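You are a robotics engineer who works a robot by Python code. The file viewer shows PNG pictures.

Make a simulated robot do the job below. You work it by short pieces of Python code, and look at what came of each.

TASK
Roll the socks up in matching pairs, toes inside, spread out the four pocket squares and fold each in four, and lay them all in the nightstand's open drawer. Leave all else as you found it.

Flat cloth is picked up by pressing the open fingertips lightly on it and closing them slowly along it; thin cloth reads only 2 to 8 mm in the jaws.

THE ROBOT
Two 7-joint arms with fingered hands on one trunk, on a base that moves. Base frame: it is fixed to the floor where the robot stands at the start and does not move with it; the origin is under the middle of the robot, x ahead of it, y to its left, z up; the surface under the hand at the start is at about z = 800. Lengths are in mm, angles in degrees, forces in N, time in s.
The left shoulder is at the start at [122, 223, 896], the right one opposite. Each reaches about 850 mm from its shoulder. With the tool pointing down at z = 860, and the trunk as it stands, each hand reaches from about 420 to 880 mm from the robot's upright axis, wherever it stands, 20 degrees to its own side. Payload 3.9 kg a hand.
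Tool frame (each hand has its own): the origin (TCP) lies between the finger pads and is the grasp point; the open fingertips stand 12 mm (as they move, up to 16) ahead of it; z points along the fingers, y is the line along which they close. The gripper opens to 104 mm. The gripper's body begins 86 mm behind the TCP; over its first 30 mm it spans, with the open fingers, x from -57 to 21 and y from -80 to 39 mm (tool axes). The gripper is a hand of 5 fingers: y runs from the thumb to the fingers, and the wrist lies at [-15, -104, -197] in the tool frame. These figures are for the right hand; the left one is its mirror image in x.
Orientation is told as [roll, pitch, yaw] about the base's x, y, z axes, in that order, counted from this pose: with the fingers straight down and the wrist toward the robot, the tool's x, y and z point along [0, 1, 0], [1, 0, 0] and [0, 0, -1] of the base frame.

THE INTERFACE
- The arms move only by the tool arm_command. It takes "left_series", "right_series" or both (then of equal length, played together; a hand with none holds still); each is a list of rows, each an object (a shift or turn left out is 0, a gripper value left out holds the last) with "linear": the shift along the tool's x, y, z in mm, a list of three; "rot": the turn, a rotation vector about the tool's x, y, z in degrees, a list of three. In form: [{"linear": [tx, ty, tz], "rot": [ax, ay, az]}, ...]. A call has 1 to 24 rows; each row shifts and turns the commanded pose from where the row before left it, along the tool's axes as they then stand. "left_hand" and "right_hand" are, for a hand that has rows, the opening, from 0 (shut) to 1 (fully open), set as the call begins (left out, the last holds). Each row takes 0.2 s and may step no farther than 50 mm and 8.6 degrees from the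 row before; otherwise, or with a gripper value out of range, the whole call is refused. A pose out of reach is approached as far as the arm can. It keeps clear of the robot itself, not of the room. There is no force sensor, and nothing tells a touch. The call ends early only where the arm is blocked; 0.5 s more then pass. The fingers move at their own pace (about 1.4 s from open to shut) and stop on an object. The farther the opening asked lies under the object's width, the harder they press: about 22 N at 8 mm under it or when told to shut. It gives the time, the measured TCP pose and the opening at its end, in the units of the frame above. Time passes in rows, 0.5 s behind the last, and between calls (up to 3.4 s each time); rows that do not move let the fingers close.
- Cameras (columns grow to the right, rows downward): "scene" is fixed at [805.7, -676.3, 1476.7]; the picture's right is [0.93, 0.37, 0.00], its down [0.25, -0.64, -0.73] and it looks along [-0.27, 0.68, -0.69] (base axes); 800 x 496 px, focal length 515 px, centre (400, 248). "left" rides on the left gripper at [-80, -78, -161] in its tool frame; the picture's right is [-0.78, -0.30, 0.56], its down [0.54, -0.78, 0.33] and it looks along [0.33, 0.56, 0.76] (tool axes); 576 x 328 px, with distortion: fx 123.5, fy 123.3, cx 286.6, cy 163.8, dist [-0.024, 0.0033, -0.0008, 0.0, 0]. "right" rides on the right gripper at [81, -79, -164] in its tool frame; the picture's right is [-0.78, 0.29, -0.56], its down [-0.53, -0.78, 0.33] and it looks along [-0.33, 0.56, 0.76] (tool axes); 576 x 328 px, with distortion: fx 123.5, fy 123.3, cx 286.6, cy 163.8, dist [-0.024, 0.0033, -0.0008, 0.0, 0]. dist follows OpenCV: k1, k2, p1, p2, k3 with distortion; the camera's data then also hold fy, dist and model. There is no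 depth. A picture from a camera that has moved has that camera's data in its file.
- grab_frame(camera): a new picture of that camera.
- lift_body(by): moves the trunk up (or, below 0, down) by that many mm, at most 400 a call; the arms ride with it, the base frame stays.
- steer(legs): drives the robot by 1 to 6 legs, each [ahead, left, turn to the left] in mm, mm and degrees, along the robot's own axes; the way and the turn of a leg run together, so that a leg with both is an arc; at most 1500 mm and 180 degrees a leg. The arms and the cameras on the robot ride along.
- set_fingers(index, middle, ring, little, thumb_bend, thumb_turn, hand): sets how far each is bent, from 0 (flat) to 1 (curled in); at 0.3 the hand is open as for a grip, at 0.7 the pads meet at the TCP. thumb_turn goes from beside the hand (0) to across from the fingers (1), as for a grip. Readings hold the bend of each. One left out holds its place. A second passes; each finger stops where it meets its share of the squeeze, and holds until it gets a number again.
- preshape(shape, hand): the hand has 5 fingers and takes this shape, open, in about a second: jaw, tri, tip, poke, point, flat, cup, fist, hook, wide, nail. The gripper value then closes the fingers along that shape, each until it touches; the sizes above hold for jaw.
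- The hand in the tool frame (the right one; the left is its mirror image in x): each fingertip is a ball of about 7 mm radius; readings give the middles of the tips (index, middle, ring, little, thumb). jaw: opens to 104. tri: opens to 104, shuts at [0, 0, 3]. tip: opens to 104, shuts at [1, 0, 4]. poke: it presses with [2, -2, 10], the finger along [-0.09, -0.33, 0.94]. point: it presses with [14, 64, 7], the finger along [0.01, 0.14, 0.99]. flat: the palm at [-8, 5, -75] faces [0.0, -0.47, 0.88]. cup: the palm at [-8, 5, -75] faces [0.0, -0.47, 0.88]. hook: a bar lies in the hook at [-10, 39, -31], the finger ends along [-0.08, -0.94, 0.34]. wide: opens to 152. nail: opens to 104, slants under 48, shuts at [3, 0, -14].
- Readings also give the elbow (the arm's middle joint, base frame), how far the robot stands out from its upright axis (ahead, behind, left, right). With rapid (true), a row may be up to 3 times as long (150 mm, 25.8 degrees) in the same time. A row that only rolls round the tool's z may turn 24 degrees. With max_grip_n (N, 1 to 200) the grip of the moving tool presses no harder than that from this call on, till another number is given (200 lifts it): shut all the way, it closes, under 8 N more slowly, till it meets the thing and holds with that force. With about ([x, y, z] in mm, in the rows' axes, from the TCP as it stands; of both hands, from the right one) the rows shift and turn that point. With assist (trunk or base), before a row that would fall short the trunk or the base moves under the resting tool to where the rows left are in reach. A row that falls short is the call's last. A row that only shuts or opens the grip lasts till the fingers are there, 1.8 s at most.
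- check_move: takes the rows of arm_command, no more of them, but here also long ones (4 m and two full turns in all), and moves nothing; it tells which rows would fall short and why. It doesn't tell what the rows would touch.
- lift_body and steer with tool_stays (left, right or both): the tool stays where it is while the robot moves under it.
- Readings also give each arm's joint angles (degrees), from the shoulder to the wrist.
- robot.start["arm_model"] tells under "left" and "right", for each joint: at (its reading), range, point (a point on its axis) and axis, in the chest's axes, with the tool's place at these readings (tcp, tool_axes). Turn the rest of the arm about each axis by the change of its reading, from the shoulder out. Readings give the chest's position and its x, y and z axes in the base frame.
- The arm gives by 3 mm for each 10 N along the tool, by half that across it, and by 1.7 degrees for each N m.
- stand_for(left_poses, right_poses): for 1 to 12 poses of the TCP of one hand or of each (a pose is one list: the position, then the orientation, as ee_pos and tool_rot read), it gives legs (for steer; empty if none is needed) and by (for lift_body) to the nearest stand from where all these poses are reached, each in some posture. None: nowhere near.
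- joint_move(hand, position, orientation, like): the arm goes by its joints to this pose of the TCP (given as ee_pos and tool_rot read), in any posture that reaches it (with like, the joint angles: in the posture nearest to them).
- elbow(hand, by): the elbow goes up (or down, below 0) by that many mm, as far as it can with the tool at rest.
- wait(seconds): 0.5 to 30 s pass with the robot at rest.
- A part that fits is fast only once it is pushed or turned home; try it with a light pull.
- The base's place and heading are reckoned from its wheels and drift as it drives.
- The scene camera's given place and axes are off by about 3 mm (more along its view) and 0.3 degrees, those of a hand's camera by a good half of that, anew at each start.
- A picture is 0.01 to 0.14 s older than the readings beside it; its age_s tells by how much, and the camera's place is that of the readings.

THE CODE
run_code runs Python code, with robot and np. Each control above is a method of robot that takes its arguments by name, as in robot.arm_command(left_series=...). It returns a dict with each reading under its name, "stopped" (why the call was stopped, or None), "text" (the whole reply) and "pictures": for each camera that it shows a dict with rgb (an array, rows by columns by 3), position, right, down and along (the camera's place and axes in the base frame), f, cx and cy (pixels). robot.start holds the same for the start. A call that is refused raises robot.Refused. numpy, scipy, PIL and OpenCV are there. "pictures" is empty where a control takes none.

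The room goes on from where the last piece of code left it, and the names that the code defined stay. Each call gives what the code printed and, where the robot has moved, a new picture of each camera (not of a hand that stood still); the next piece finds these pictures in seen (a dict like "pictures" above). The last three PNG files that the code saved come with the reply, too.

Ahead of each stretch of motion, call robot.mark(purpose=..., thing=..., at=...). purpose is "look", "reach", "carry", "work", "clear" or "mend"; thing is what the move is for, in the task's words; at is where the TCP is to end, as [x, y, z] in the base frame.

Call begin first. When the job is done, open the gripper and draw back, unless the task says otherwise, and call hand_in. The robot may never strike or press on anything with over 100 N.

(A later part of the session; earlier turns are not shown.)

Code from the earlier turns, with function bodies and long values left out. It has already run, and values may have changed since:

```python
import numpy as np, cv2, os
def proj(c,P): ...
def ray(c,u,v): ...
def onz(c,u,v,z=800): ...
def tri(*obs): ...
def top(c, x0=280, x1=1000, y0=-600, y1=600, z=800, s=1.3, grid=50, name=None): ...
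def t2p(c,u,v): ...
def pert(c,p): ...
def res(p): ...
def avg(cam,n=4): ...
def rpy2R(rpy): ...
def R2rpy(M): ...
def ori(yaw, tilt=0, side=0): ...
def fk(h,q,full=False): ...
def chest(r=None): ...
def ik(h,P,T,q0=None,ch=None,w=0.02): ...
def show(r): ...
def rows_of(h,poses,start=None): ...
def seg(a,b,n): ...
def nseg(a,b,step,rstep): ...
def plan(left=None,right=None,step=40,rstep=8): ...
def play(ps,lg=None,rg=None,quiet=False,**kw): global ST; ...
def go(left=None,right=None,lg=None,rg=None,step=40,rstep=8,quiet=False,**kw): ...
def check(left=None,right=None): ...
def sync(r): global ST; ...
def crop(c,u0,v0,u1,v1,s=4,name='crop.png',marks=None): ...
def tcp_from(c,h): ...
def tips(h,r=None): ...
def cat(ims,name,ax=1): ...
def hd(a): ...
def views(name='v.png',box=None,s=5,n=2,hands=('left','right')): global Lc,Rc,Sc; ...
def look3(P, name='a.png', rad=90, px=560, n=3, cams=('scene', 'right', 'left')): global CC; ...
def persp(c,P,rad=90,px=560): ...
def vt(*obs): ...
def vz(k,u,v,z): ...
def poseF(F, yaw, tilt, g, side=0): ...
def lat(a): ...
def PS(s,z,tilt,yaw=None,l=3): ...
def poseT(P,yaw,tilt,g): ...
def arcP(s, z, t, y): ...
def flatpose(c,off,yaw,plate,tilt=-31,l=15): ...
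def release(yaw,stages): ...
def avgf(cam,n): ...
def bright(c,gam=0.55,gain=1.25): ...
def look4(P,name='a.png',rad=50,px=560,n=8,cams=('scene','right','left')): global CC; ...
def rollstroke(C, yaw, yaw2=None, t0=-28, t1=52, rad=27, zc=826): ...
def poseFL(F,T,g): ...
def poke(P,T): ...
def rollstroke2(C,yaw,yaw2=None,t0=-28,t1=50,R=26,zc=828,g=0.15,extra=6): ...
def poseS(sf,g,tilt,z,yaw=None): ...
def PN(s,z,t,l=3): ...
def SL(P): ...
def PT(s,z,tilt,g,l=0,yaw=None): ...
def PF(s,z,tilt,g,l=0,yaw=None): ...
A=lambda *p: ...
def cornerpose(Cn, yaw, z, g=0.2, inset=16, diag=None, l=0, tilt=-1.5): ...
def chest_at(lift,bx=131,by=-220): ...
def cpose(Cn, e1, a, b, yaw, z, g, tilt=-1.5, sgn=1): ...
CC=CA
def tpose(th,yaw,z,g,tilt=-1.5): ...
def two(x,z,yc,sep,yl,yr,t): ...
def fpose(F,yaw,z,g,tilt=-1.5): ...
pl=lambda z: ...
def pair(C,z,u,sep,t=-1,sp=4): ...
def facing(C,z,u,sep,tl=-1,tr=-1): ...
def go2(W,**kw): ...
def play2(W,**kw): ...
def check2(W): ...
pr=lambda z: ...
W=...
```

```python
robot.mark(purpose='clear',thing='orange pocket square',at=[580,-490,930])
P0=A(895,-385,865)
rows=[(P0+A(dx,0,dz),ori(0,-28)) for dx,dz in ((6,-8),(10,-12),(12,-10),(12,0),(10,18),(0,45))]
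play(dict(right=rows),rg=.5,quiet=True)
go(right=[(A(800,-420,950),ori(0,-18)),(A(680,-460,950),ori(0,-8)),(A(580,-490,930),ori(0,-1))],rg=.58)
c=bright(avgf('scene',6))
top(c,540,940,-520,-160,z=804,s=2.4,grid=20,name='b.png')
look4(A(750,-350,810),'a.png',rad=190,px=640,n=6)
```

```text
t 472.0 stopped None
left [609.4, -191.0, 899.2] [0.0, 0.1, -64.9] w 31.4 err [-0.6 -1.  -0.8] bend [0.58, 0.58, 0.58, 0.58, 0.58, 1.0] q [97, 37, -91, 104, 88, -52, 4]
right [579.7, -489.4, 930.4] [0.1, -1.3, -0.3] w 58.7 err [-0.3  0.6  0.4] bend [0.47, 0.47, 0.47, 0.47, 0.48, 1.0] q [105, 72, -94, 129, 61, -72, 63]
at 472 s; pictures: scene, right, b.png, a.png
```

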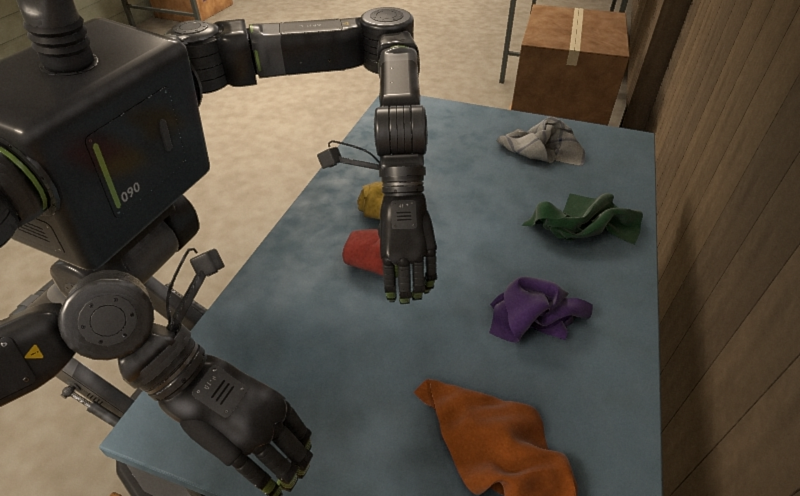

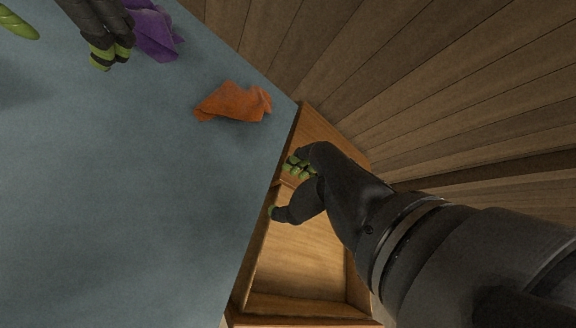

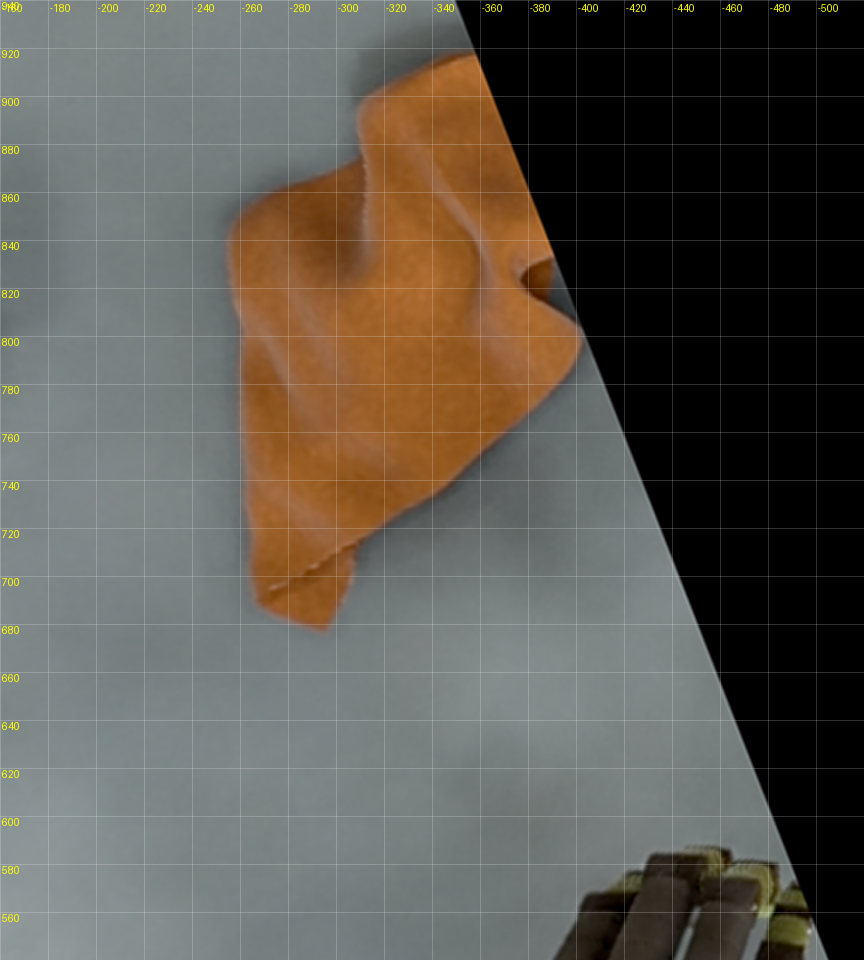

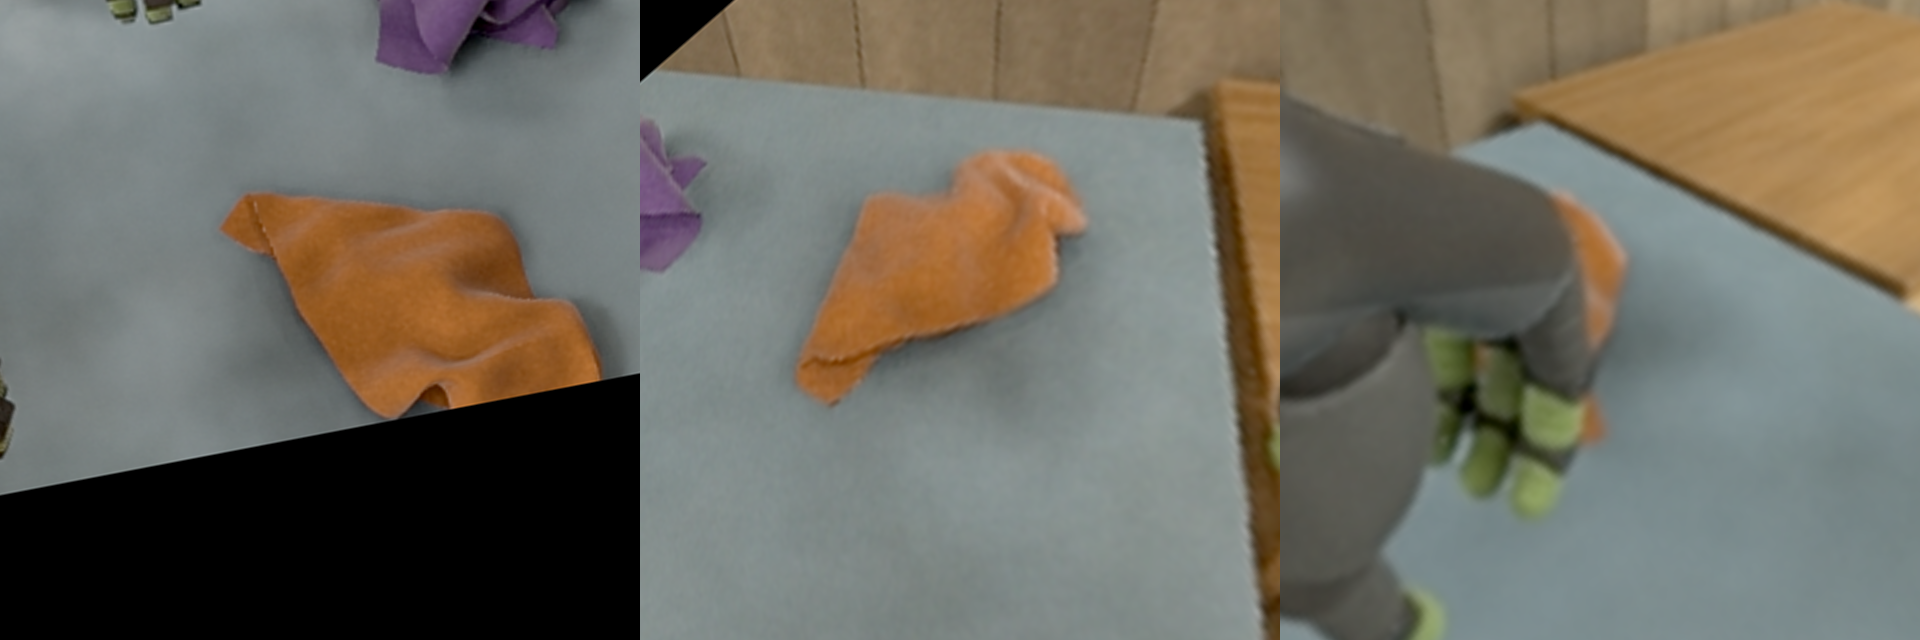

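```python
robot.mark(purpose='mend',thing='orange pocket square',at=[696,-276,811])
T=ori(-92,-1)
P=A(696,-276,811.3)
W=[(A(680,-262,865),ori(-88,-1)),(A(696,-276,830),T),(P,T)]
r=check(left=W)
go(left=W,lg=.33,step=[40,20,8])
play(dict(left=[(P,T)]*5),lg=0,max_grip_n=7,quiet=True)
play(dict(left=[(P+A(0,0,dz),T) for dz in (4,8,14,22,32,44)]))
look4(A(705,-285,830),'a.png',rad=80,px=520,n=6)
```

```text
every row is in reach
left fingertips at the last pose, as now bent (base frame): [[689.0, -300.0, 807.0], [706.0, -301.0, 807.0], [723.0, -301.0, 811.0], [738.0, -303.0, 823.0], [697.0, -253.0, 808.0]]
t 474.3 stopped None
left [695.4, -277.1, 812.3] [0.2, -1.0, -92.0] w 34.0 err [-0.6 -1.1  1. ] bend [0.57, 0.57, 0.57, 0.57, 0.56, 1.0] q [84, 9, -84, 56, 108, -61, -55]
right [579.7, -489.3, 931.0] [0.1, -1.2, -0.3] w 58.7 err [-0.3  0.7  1. ] bend [0.47, 0.47, 0.47, 0.47, 0.48, 1.0] q [105, 72, -94, 130, 61, -72, 63]
t 478.3 stopped None
left [695.5, -277.3, 855.0] [0.1, -0.9, -92.0] w 0.0 err [-0.5 -1.3 -0.3] bend [0.7, 0.71, 0.72, 0.72, 0.7, 1.0] q [88, 10, -84, 58, 110, -64, -52]
right [579.8, -489.4, 930.9] [0.1, -1.2, -0.3] w 58.7 err [-0.2  0.6  0.9] bend [0.47, 0.47, 0.47, 0.47, 0.48, 1.0] q [105, 72, -94, 130, 61, -72, 63]
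at 478 s; pictures: scene, left, a.png
```

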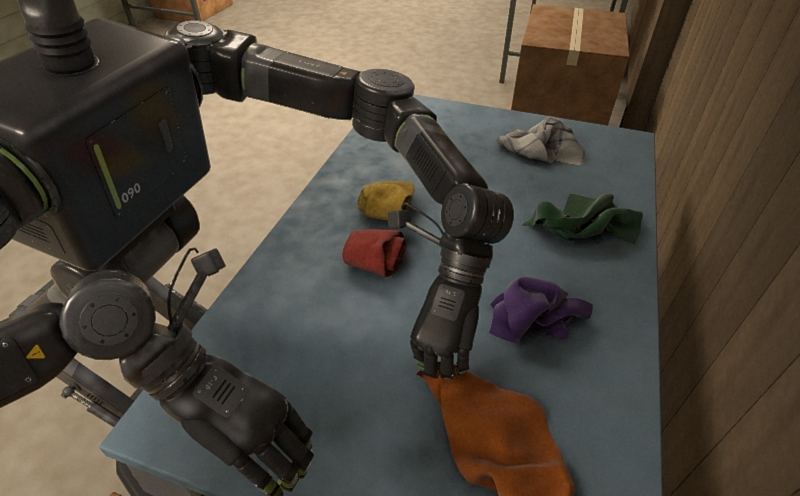

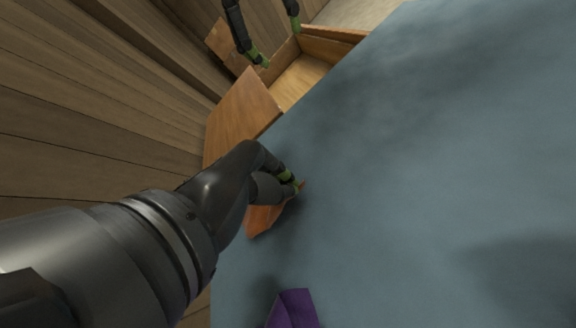

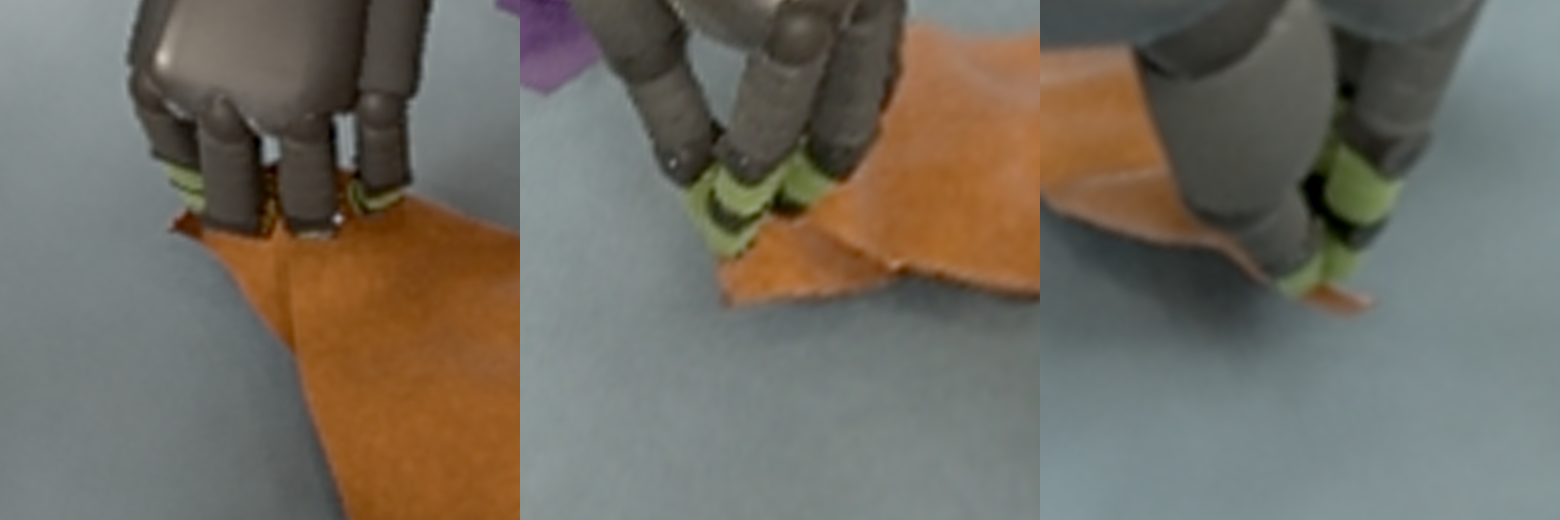

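```python
robot.mark(purpose='mend',thing='orange pocket square',at=[690,-270,1160])
W=[(A(712,-285,940),ori(-85,-6)),(A(710,-285,1050),ori(-80,-15)),(A(690,-270,1160),ori(-70,-25))]
r=check(left=W)
go(left=W,step=[30,30,22])
robot.wait(seconds=1.0)
look4(A(700,-280,980),'a.png',rad=200,px=660,n=8)
```

```text
every row is in reach
left fingertips at the last pose, as now bent (base frame): [[685.0, -277.0, 1157.0], [700.0, -269.0, 1155.0], [716.0, -261.0, 1160.0], [728.0, -252.0, 1171.0], [688.0, -267.0, 1153.0]]
t 481.3 stopped None
left [689.1, -271.0, 1160.6] [0.1, -25.0, -69.8] w 0.0 err [-0.9 -1.   0.6] bend [0.7, 0.71, 0.72, 0.72, 0.7, 1.0] q [108, 24, -73, 77, 112, -53, -16]
right [579.7, -489.2, 931.0] [0.1, -1.2, -0.3] w 58.7 err [-0.3  0.8  1. ] bend [0.47, 0.47, 0.47, 0.47, 0.48, 1.0] q [105, 72, -94, 129, 61, -72, 63]
at 486 s; pictures: scene, left, a.png
```

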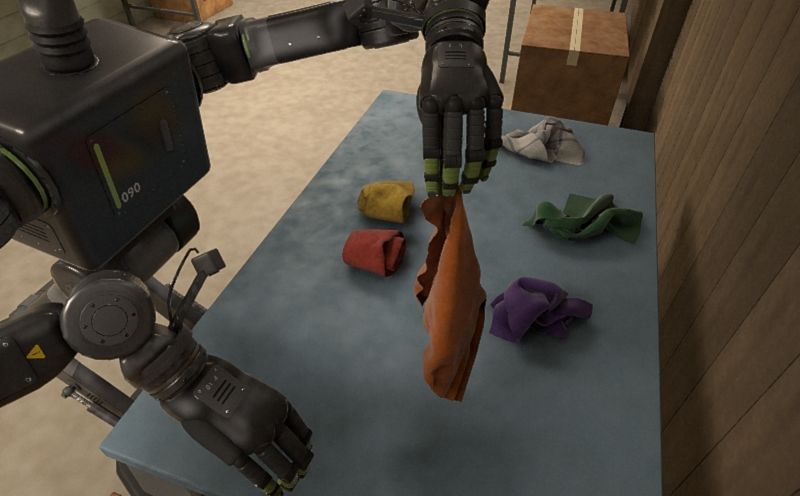

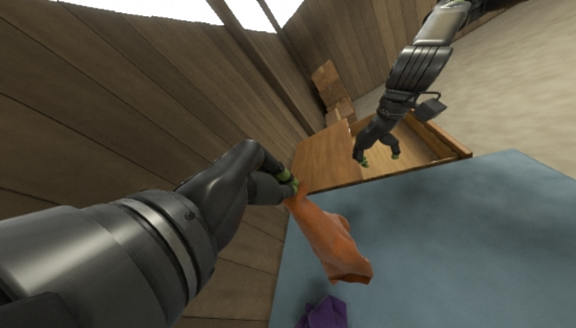

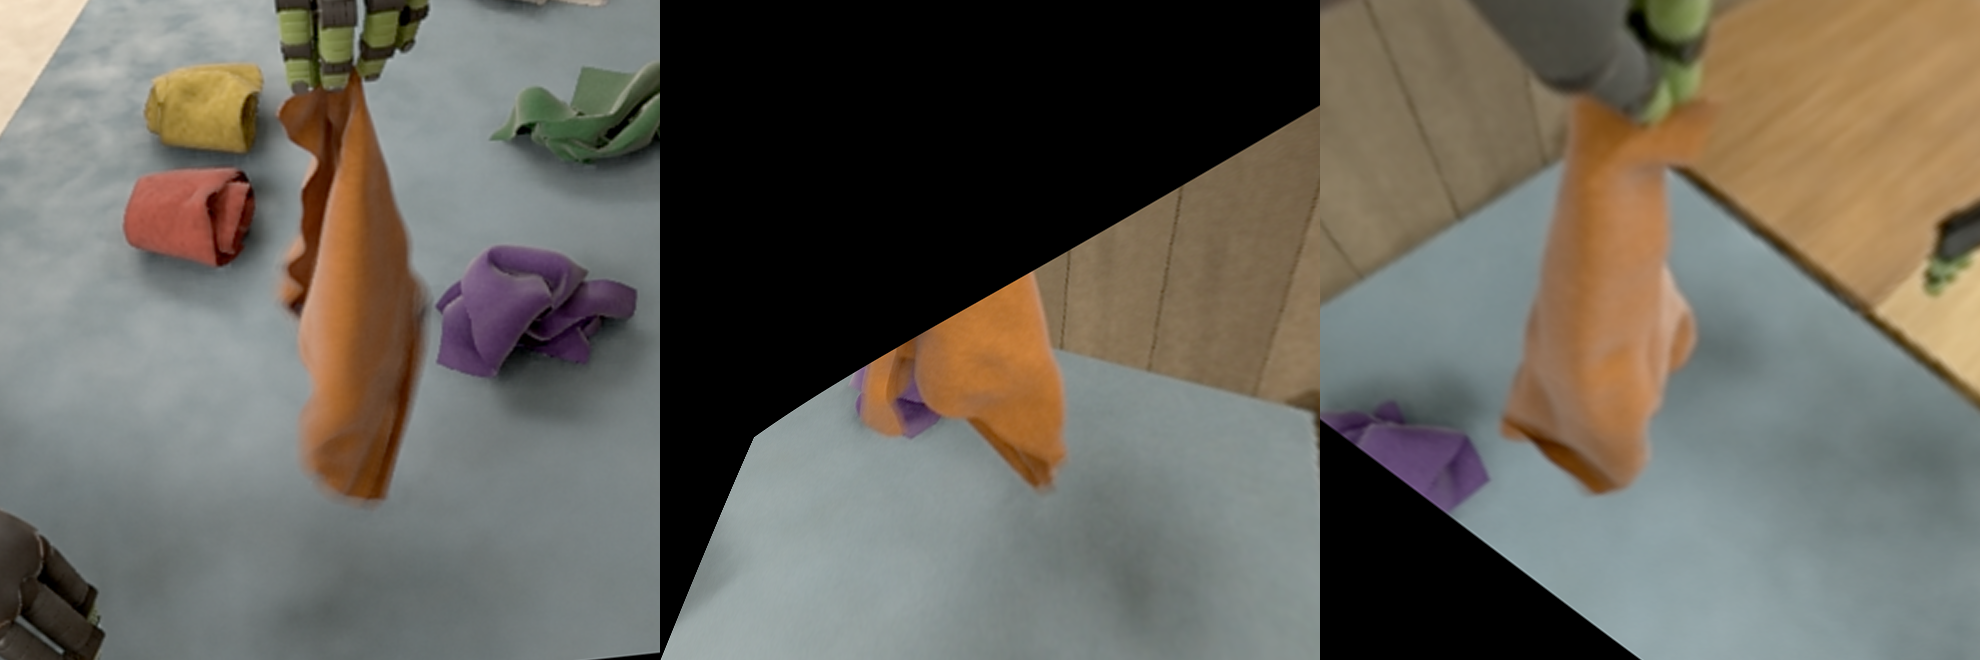

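```python
robot.mark(purpose='mend',thing='orange pocket square',at=[610,-400,900])
W=[(A(610,-410,905),ori(50,-45))]
r=check(right=W)
go(right=W,rg=.45)
look4(A(695,-280,980),'a.png',rad=190,px=660,n=8)
```

```text
every row is in reach
right fingertips at the last pose, as now bent (base frame): [[624.0, -383.0, 929.0], [637.0, -394.0, 929.0], [648.0, -407.0, 932.0], [655.0, -421.0, 943.0], [594.0, -428.0, 877.0]]
t 488.0 stopped None
left [689.8, -271.3, 1159.6] [0.1, -25.0, -69.9] w 0.0 err [-0.2 -1.3 -0.4] bend [0.7, 0.71, 0.72, 0.72, 0.7, 1.0] q [108, 24, -73, 77, 112, -53, -16]
right [610.1, -409.2, 906.2] [-0.2, -44.9, 50.2] w 46.2 err [0.1 0.8 1.2] bend [0.52, 0.52, 0.52, 0.52, 0.51, 1.0] q [65, 77, -80, 117, 22, 11, 51]
at 489 s; pictures: scene, right, a.png
```

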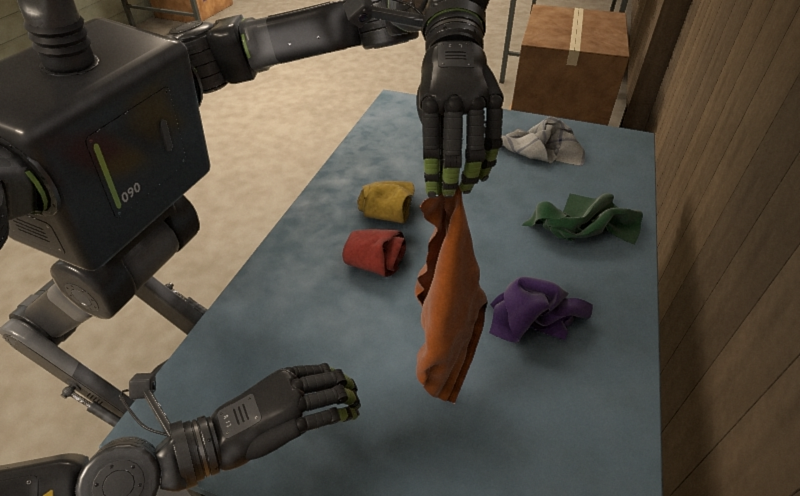

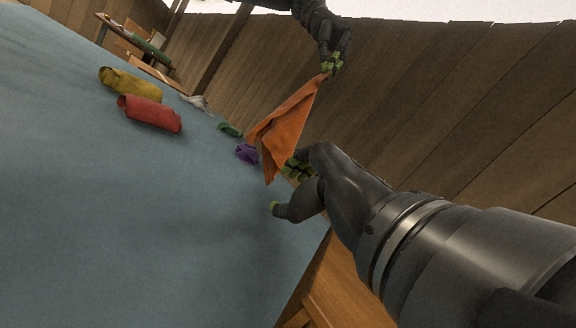

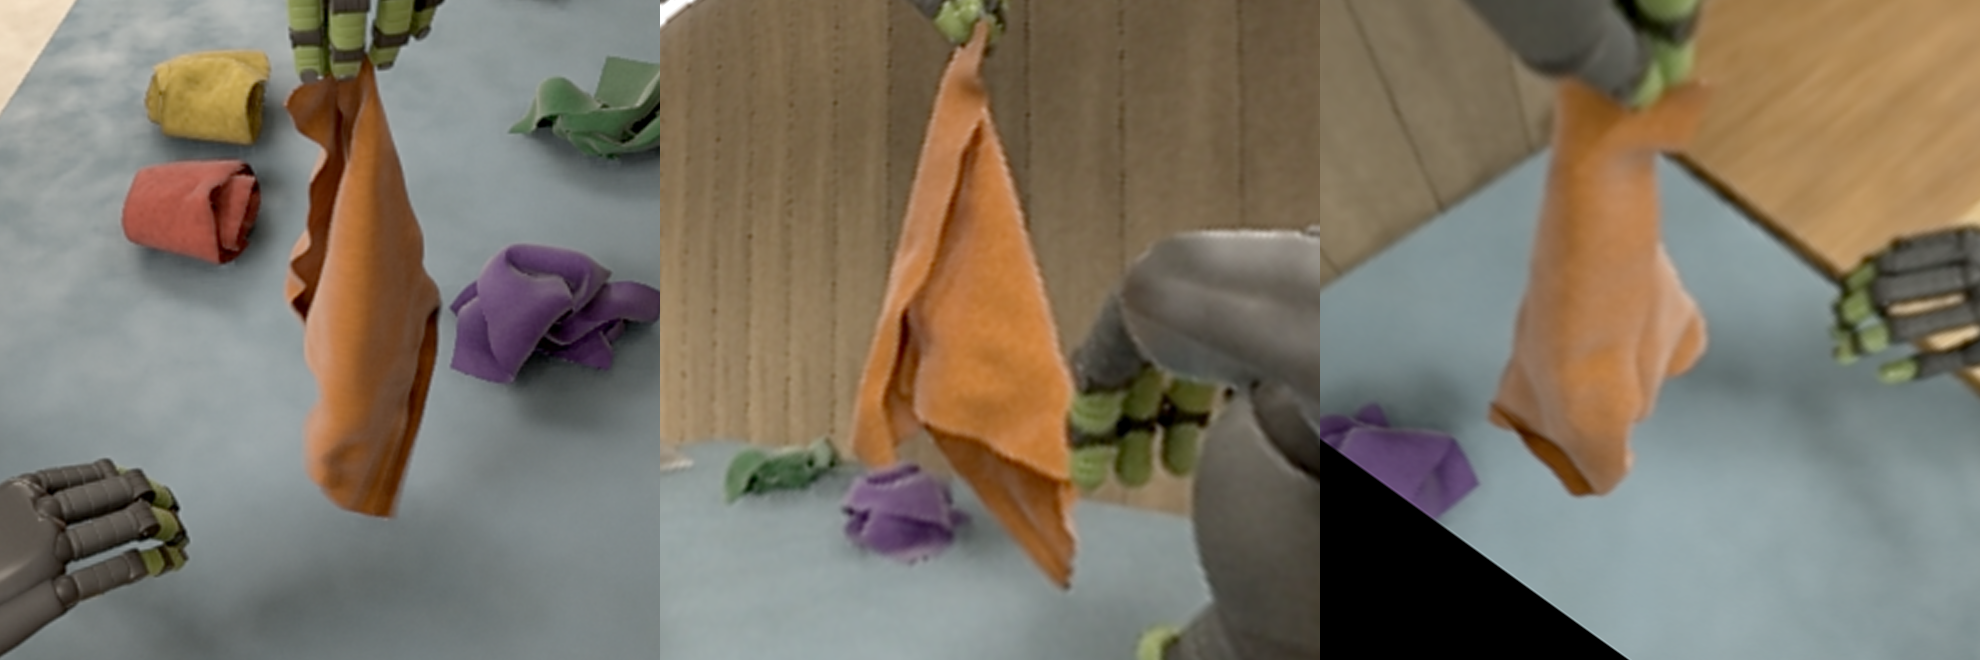

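```python
for nm,a,b in [('front corner',(362,513),(1070,482)),('front corner2',(393,516),(1070,482)),('bottom',(393,516),(1068,588)),('left corner',(300,318),(893,462)),('front fold',(310,470),(920,420)),('left fold',(288,295),(856,452))]:
    print(nm,vt(('scene',)+a,('right',)+b))
print(vt(('left',1600,492),('right',893,462)),vt(('left',1492,412),('right',1068,588)))
look4(A(705,-310,880),'a.png',rad=90,px=660,n=8)
```

```text
front corner (array([ 726.5, -325.8,  887.7]), [12.0, 12.0])
front corner2 (array([ 743.8, -317.5,  882.5]), [14.1, 14.1])
bottom (array([ 744.2, -300.3,  824.4]), [1.0, 1.0])
left corner (array([ 661.9, -226.2,  907.8]), [7.6, 7.6])
front fold (array([ 671.1, -295.9,  912.3]), [39.1, 39.1])
left fold (array([ 648.8, -210.8,  912.6]), [5.9, 5.9])
(array([ 668.9, -214.6,  898.2]), [8.6, 8.6]) (array([ 839.8, -214.2,  763.3]), [26.5, 26.5])
at 489 s; pictures: a.png
```

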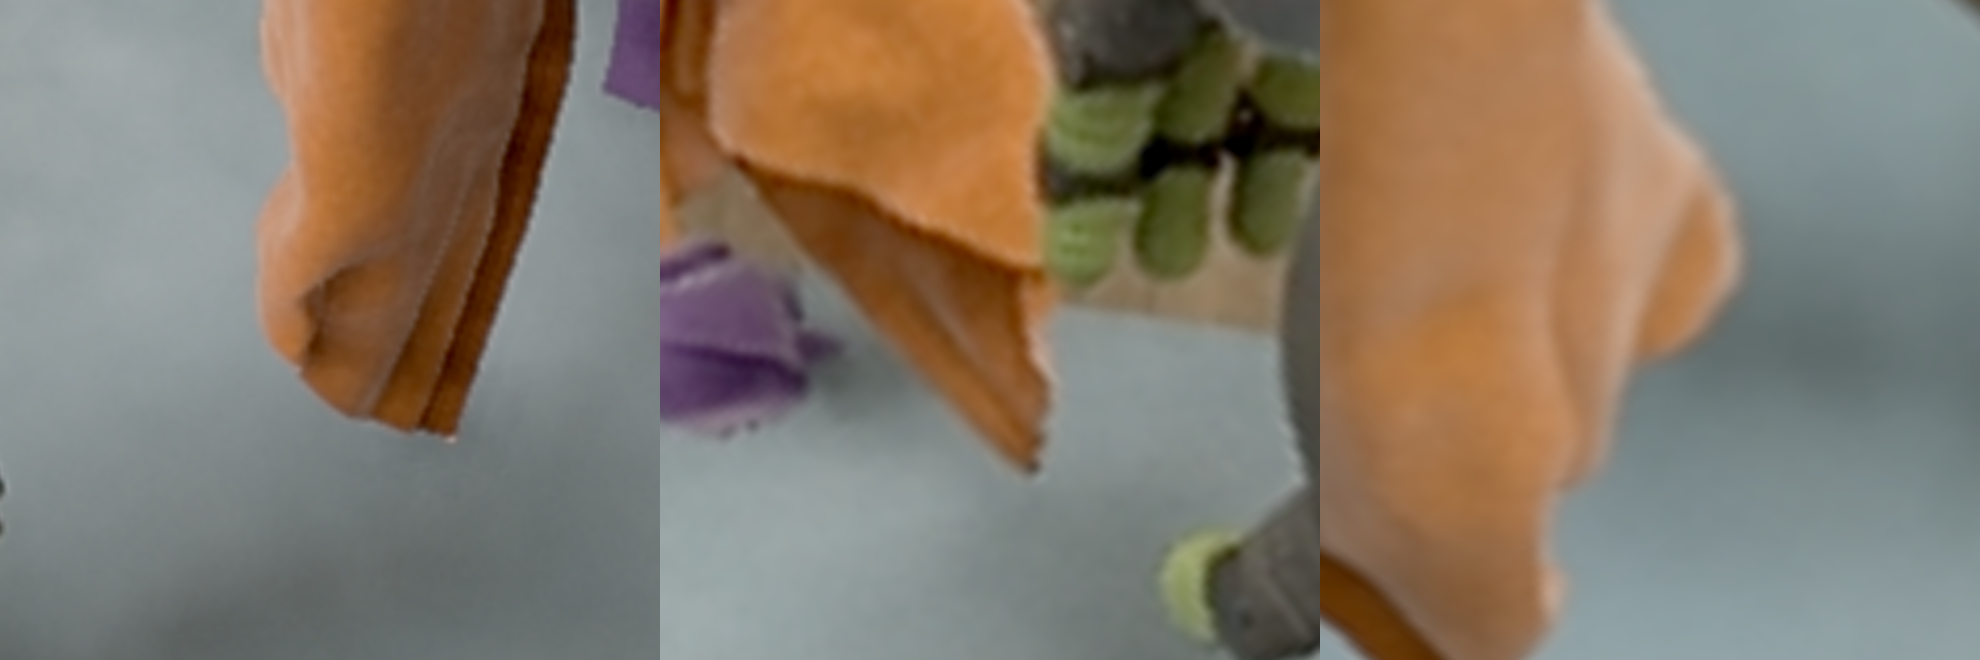

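```python
print(type(CC), CC.keys())
cs=avg('scene',8); cr=bright(avgf('right',12))
marks=[]
for z in (930,915,900,885,870):
    P=vz('right',1045,272,z); print(z,np.round(P),round(np.linalg.norm(P-A(689,-271,1157))),np.round(proj(cs,P)))
    marks.append(proj(cs,P))
crop(bright(cs),400,280,510,410,s=7,name='b.png',marks=marks)
crop(cr,235,110,305,195,s=10,name='c.png')
```

```text
<class 'dict'> dict_keys(['scene', 'right', 'left'])
930 [ 581. -402.  930.] 283 [309. 384.]
915 [ 640. -366.  915.] 265 [366. 382.]
900 [ 698. -331.  900.] 264 [420. 381.]
885 [ 757. -296.  885.] 281 [471. 379.]
870 [ 816. -261.  870.] 314 [519. 378.]
Traceback (most recent call last):
  File "code195", line 7, in <module>
    crop(bright(cs),400,280,510,410,s=7,name='b.png',marks=marks)
    ~~~~^^^^^^^^^^^^^^^^^^^^^^^^^^^^^^^^^^^^^^^^^^^^^^^^^^^^^^^^^
  File "code6", line 11, in crop
    u,v=proj(c,P);u=(u+.5-u0)*s;v=(v+.5-v0)*s
        ~~~~^^^^^
  File "code2", line 5, in proj
    P=np.asarray(P,float); d=P-np.asarray(c['position'])
                             ~^~~~~~~~~~~~~~~~~~~~~~~~~~
ValueError: operands could not be broadcast together with shapes (2,) (3,)
at 489 s; pictures: none, as the robot has not moved
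```

```python
crop(bright(cs,0.5,1.4),400,190,510,410,s=5,name='b.png')
crop(cr,235,60,335,195,s=8,name='c.png')
cl=bright(avgf('left',12)); crop(cl,275,170,385,295,s=8,name='d.png')
```

```text
at 489 s; pictures: b.png, c.png, d.png
```

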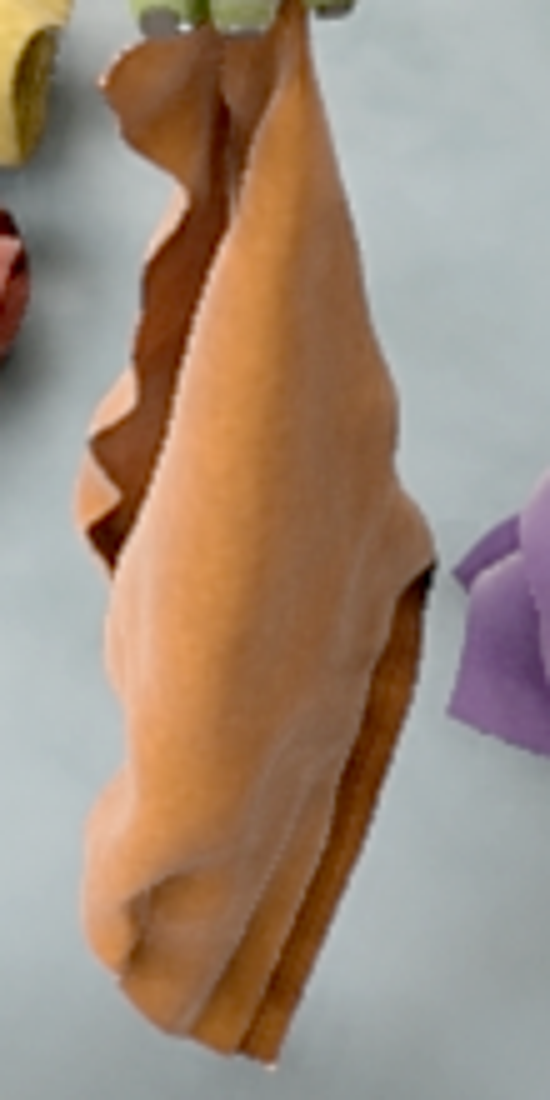

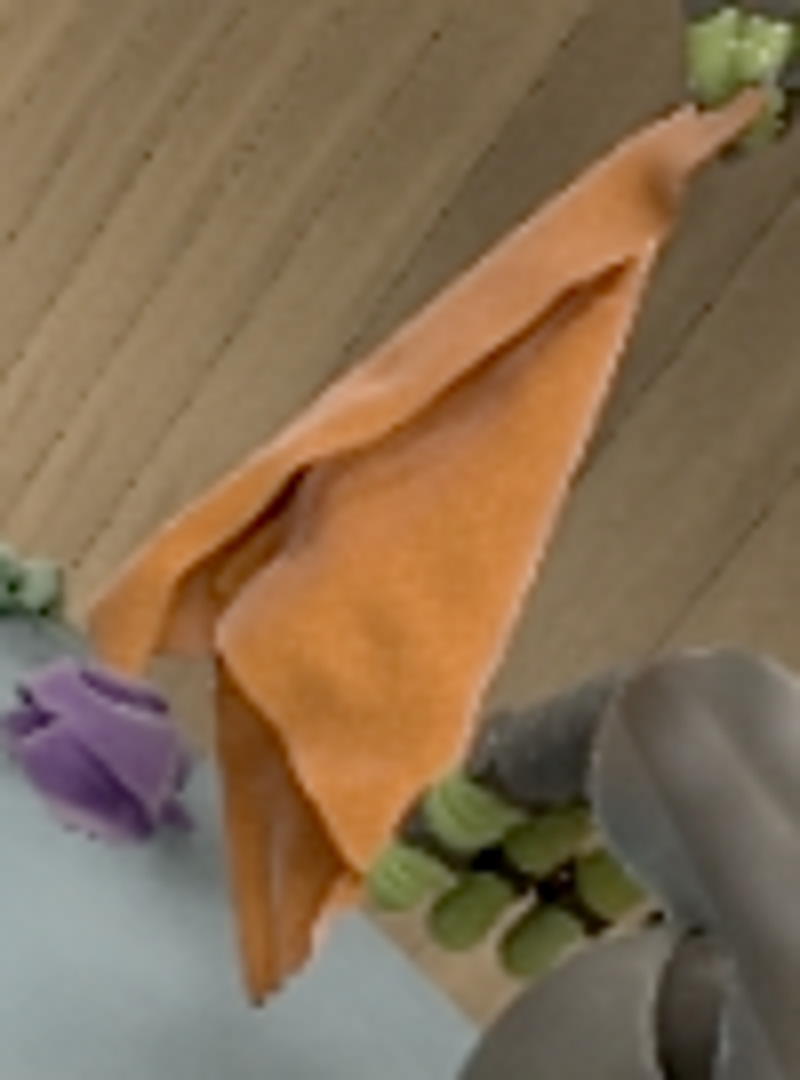

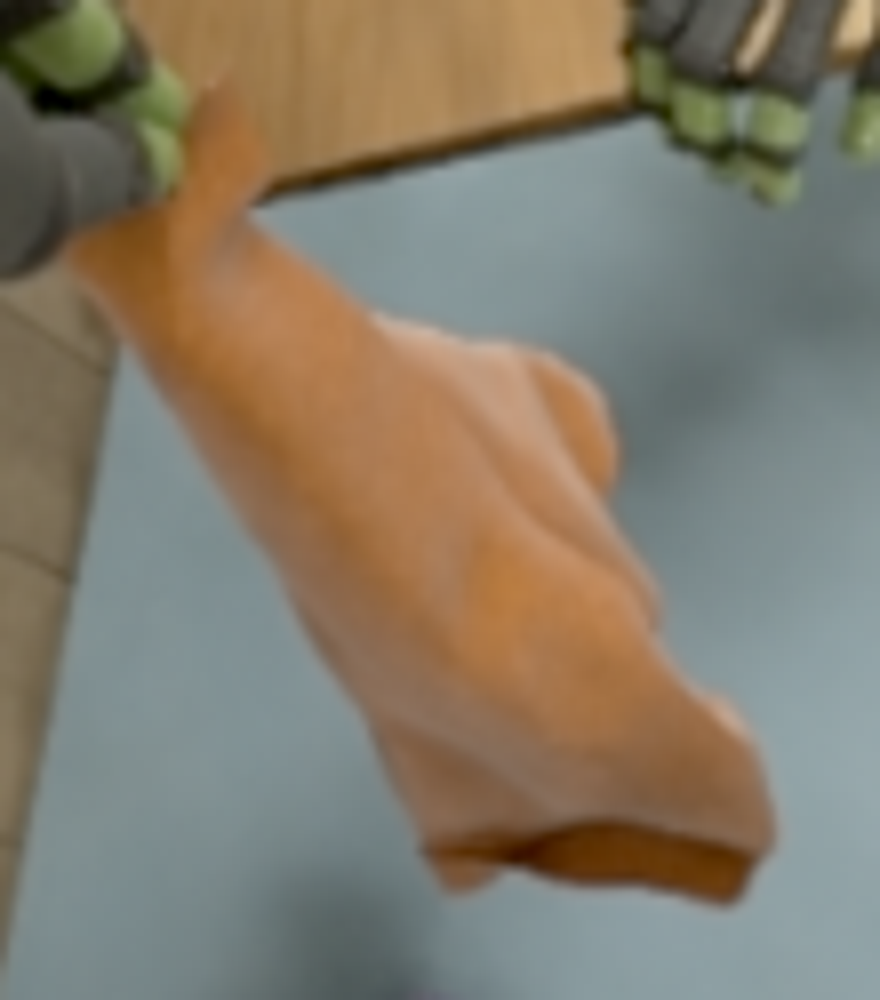

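```python
def fr(z,y):
    z=np.array(z,float); z/=np.linalg.norm(z); y=np.array(y,float); y-=z*(y@z); y/=np.linalg.norm(y)
    return np.column_stack([np.cross(y,z),y,z])
def sidep(yaw,s,tilt=0):
    # closing direction along heading yaw; fingers lean toward the heading's left by s degrees
    h=np.append(hd(yaw)[:2],0); l=np.array([-h[1],h[0],0])
    z=np.sin(np.radians(s))*l-np.cos(np.radians(s))*A(0,0,1)
    z=z*np.cos(np.radians(tilt))-h*np.sin(np.radians(tilt))
    return fr(z,h)
print(np.round(sidep(0,60),2)); print(np.round(ori(0,0,60),2)); print(np.round(ori(0,-10),2),np.round(sidep(0,0,-10),2))
robot.mark(purpose='mend',thing='orange pocket square',at=[665,-385,915])
WL=[(A(690,-260,1165),ori(0,-25))]; WR=[(A(660,-390,915),sidep(0,60))]
r=check(left=WL,right=WR)
```

```text
[[-0.    1.   -0.  ]
 [ 0.5   0.    0.87]
 [ 0.87  0.   -0.5 ]]
[[ 0.    1.    0.  ]
 [ 0.5   0.    0.87]
 [ 0.87  0.   -0.5 ]]
[[ 0.    0.98  0.17]
 [ 1.    0.    0.  ]
 [ 0.    0.17 -0.98]] [[-0.    0.98  0.17]
 [ 1.    0.    0.  ]
 [ 0.    0.17 -0.98]]
every row is in reach
left fingertips at the last pose, as now bent (base frame): [[694.0, -267.0, 1162.0], [691.0, -250.0, 1160.0], [689.0, -233.0, 1165.0], [685.0, -218.0, 1176.0], [686.0, -261.0, 1159.0]]
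right fingertips at the last pose, as now bent (base frame): [[690.0, -383.0, 919.0], [690.0, -391.0, 905.0], [691.0, -403.0, 892.0], [693.0, -421.0, 885.0], [629.0, -386.0, 915.0]]
at 489 s; pictures: scene
```

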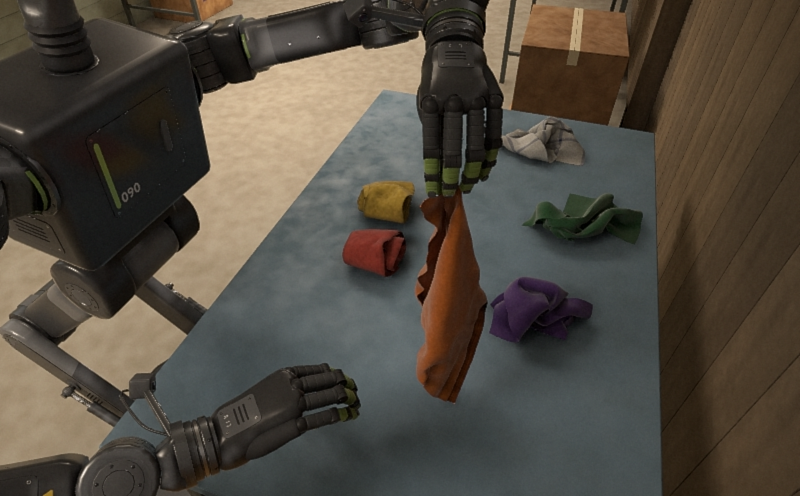

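```python
go(left=WL,right=WR,rg=.4,rstep=6)
robot.wait(seconds=0.8)
look4(A(680,-280,940),'a.png',rad=130,px=660,n=8)
```

```text
t 492.1 stopped None
left [689.5, -260.7, 1164.9] [0.1, -25.3, 0.1] w 0.0 err [-0.5 -0.7 -0.1] bend [0.7, 0.72, 0.72, 0.72, 0.7, 1.0] q [132, 11, -97, 93, 64, -80, 85]
right [660.8, -389.3, 916.8] [60.1, 0.0, -0.1] w 42.9 err [0.8 0.7 1.8] bend [0.54, 0.54, 0.54, 0.54, 0.52, 1.0] q [118, 60, -137, 105, 40, 10, 121]
at 495 s; pictures: scene, right, left, a.png
```

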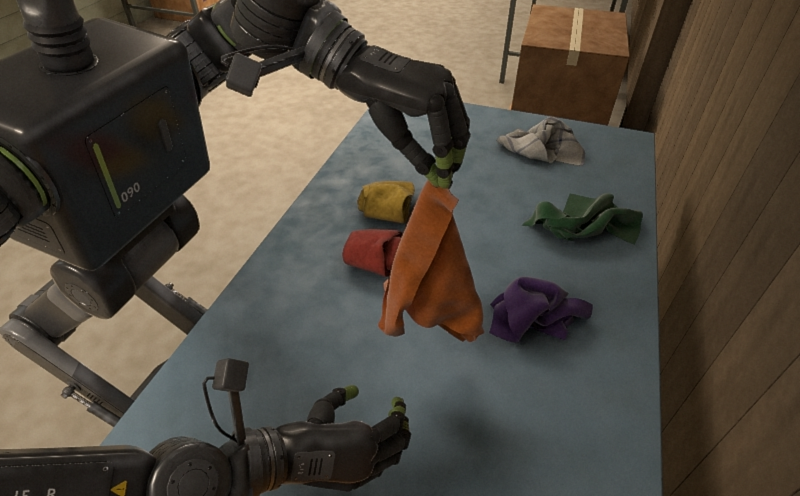

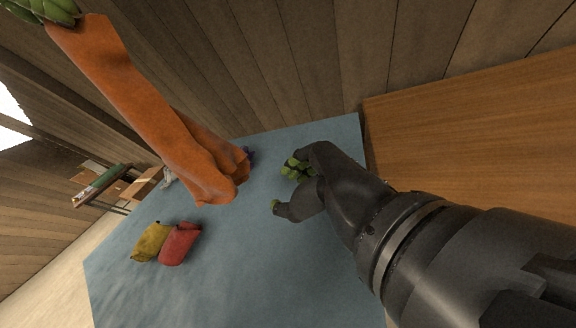

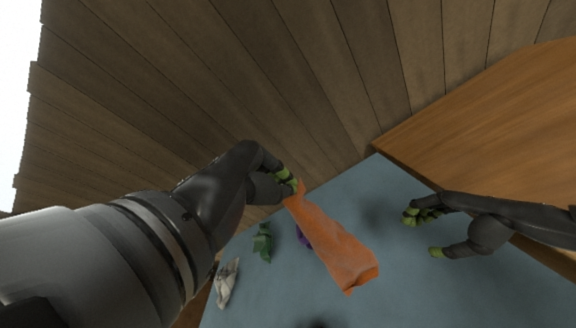

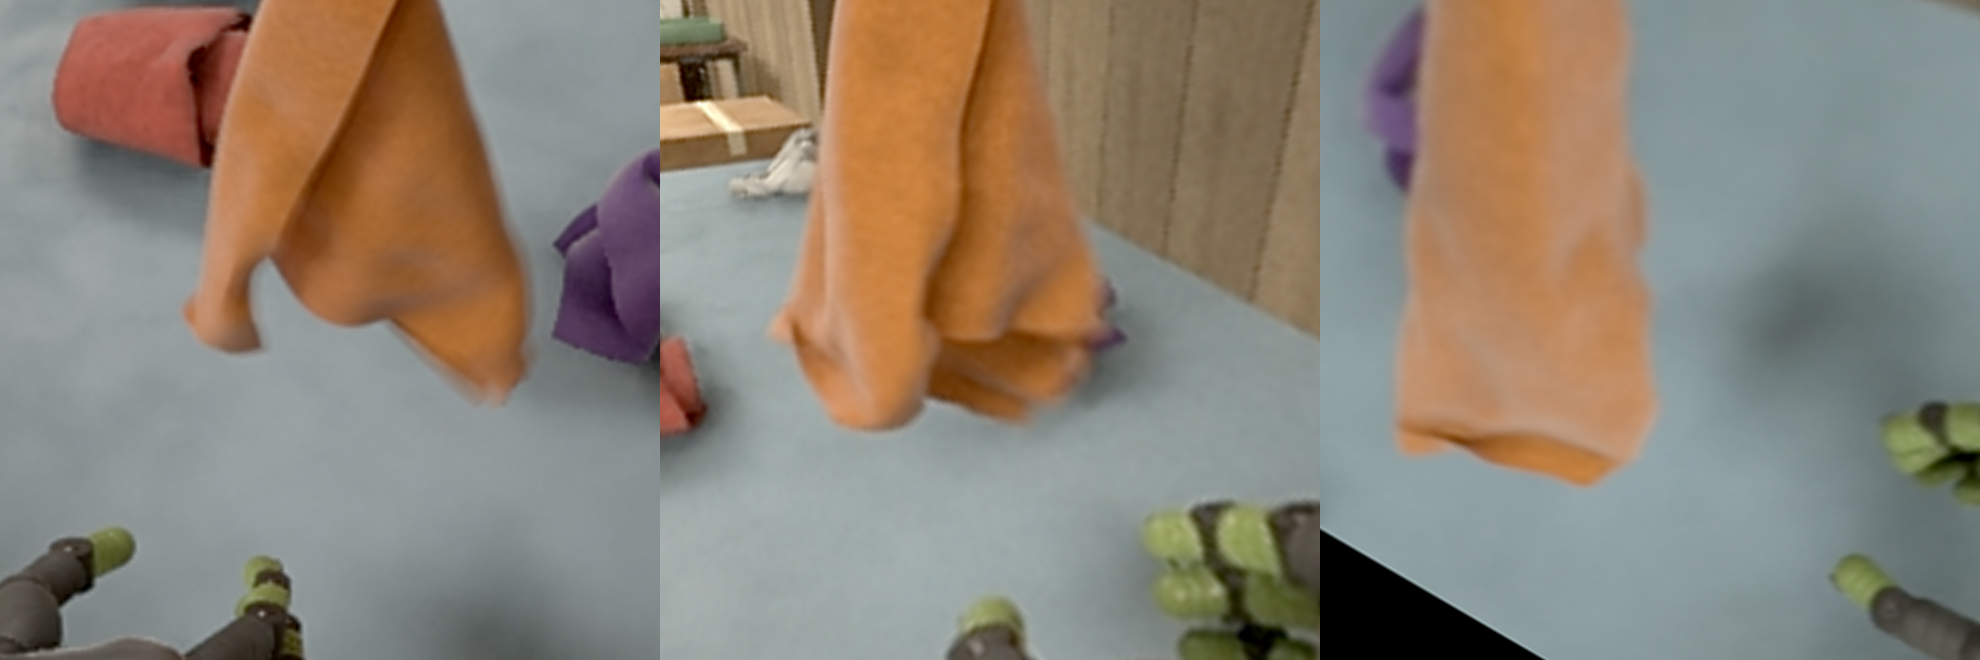

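```python
look4(A(640,-270,910),'a.png',rad=70,px=660,n=10)
```

```text
at 495 s; pictures: a.png
```

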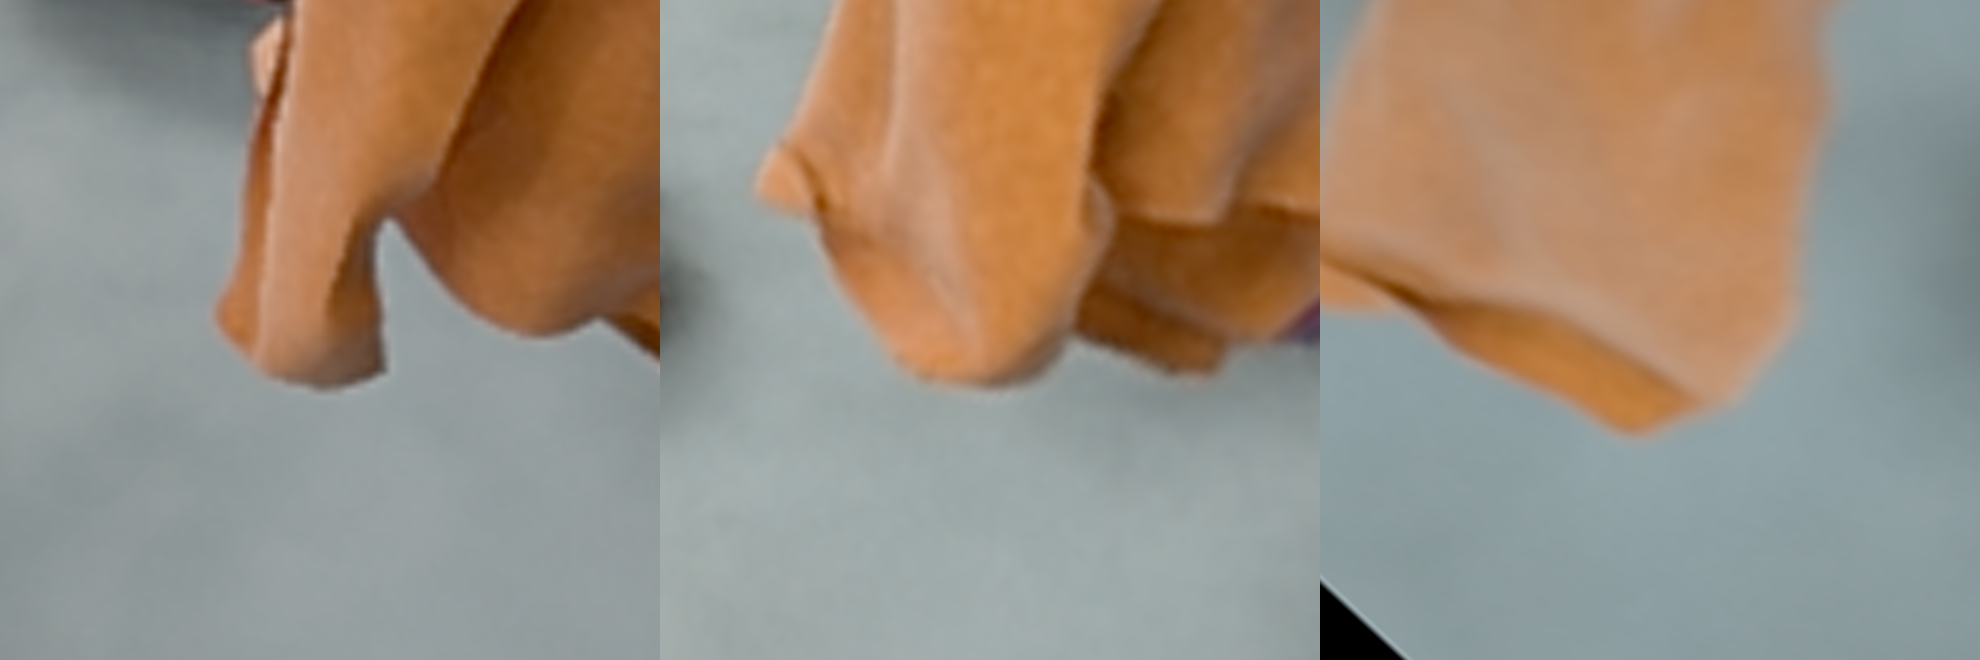

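```python
print('corner',vt(('scene',386,370),('right',1072,340)))
print('bulge',vt(('scene',262,365),('right',965,382)),vt(('scene',262,365),('left',1725,403)))
print('b2',vt(('scene',218,320),('right',895,365),('left',1635,435)))
print('edge kink',vt(('scene',432,188),('right',1088,170)))
print('edge kink2',vt(('scene',380,222),('right',1112,215)))
print('F bulge',vt(('scene',535,337),('right',1190,222)))
print('back',vt(('scene',255,60),('right',760,190)))
```

```text
corner (array([ 655.5, -276.2,  909.7]), [1.0, 1.0])
bulge (array([ 630.5, -284. ,  908.8]), [0.8, 0.8]) (array([ 634.3, -293.8,  923.6]), [0.4, 0.4])
b2 (array([ 618.4, -281.6,  914.4]), [1.6, 1.6, 1.3])
edge kink (array([ 659.9, -258.2,  944. ]), [5.9, 5.9])
edge kink2 (array([ 656.4, -276.5,  946.8]), [9.2, 9.2])
F bulge (array([ 684.7, -268.6,  928.5]), [0.5, 0.5])
back (array([ 598.9, -213.3,  919.8]), [0.2, 0.2])
at 495 s; pictures: none, as the robot has not moved
```

```python
robot.mark(purpose='mend',thing='orange pocket square',at=[630,-272,930])
T=sidep(0,60)
W=[(A(634,-320,930),T),(A(633,-266,930),T)]
r=check(right=W)
go(right=W,rg=.55,step=[30,14])
look4(A(640,-270,925),'b.png',rad=70,px=520,n=5)
```

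```text
every row is in reach
right fingertips at the last pose, as now bent (base frame): [[661.0, -259.0, 935.0], [661.0, -267.0, 920.0], [661.0, -279.0, 907.0], [663.0, -297.0, 900.0], [604.0, -262.0, 930.0]]
t 497.1 stopped None
left [689.7, -260.8, 1164.6] [0.2, -25.3, 0.0] w 0.0 err [-0.3 -0.8 -0.4] bend [0.7, 0.72, 0.72, 0.72, 0.7, 1.0] q [132, 11, -97, 92, 64, -80, 85]
right [633.3, -265.1, 932.1] [60.0, 0.0, -0.1] w 56.1 err [0.3 0.9 2.1] bend [0.48, 0.48, 0.48, 0.48, 0.5, 1.0] q [94, 54, -103, 117, 32, -18, 126]
at 497 s; pictures: scene, right, b.png
```

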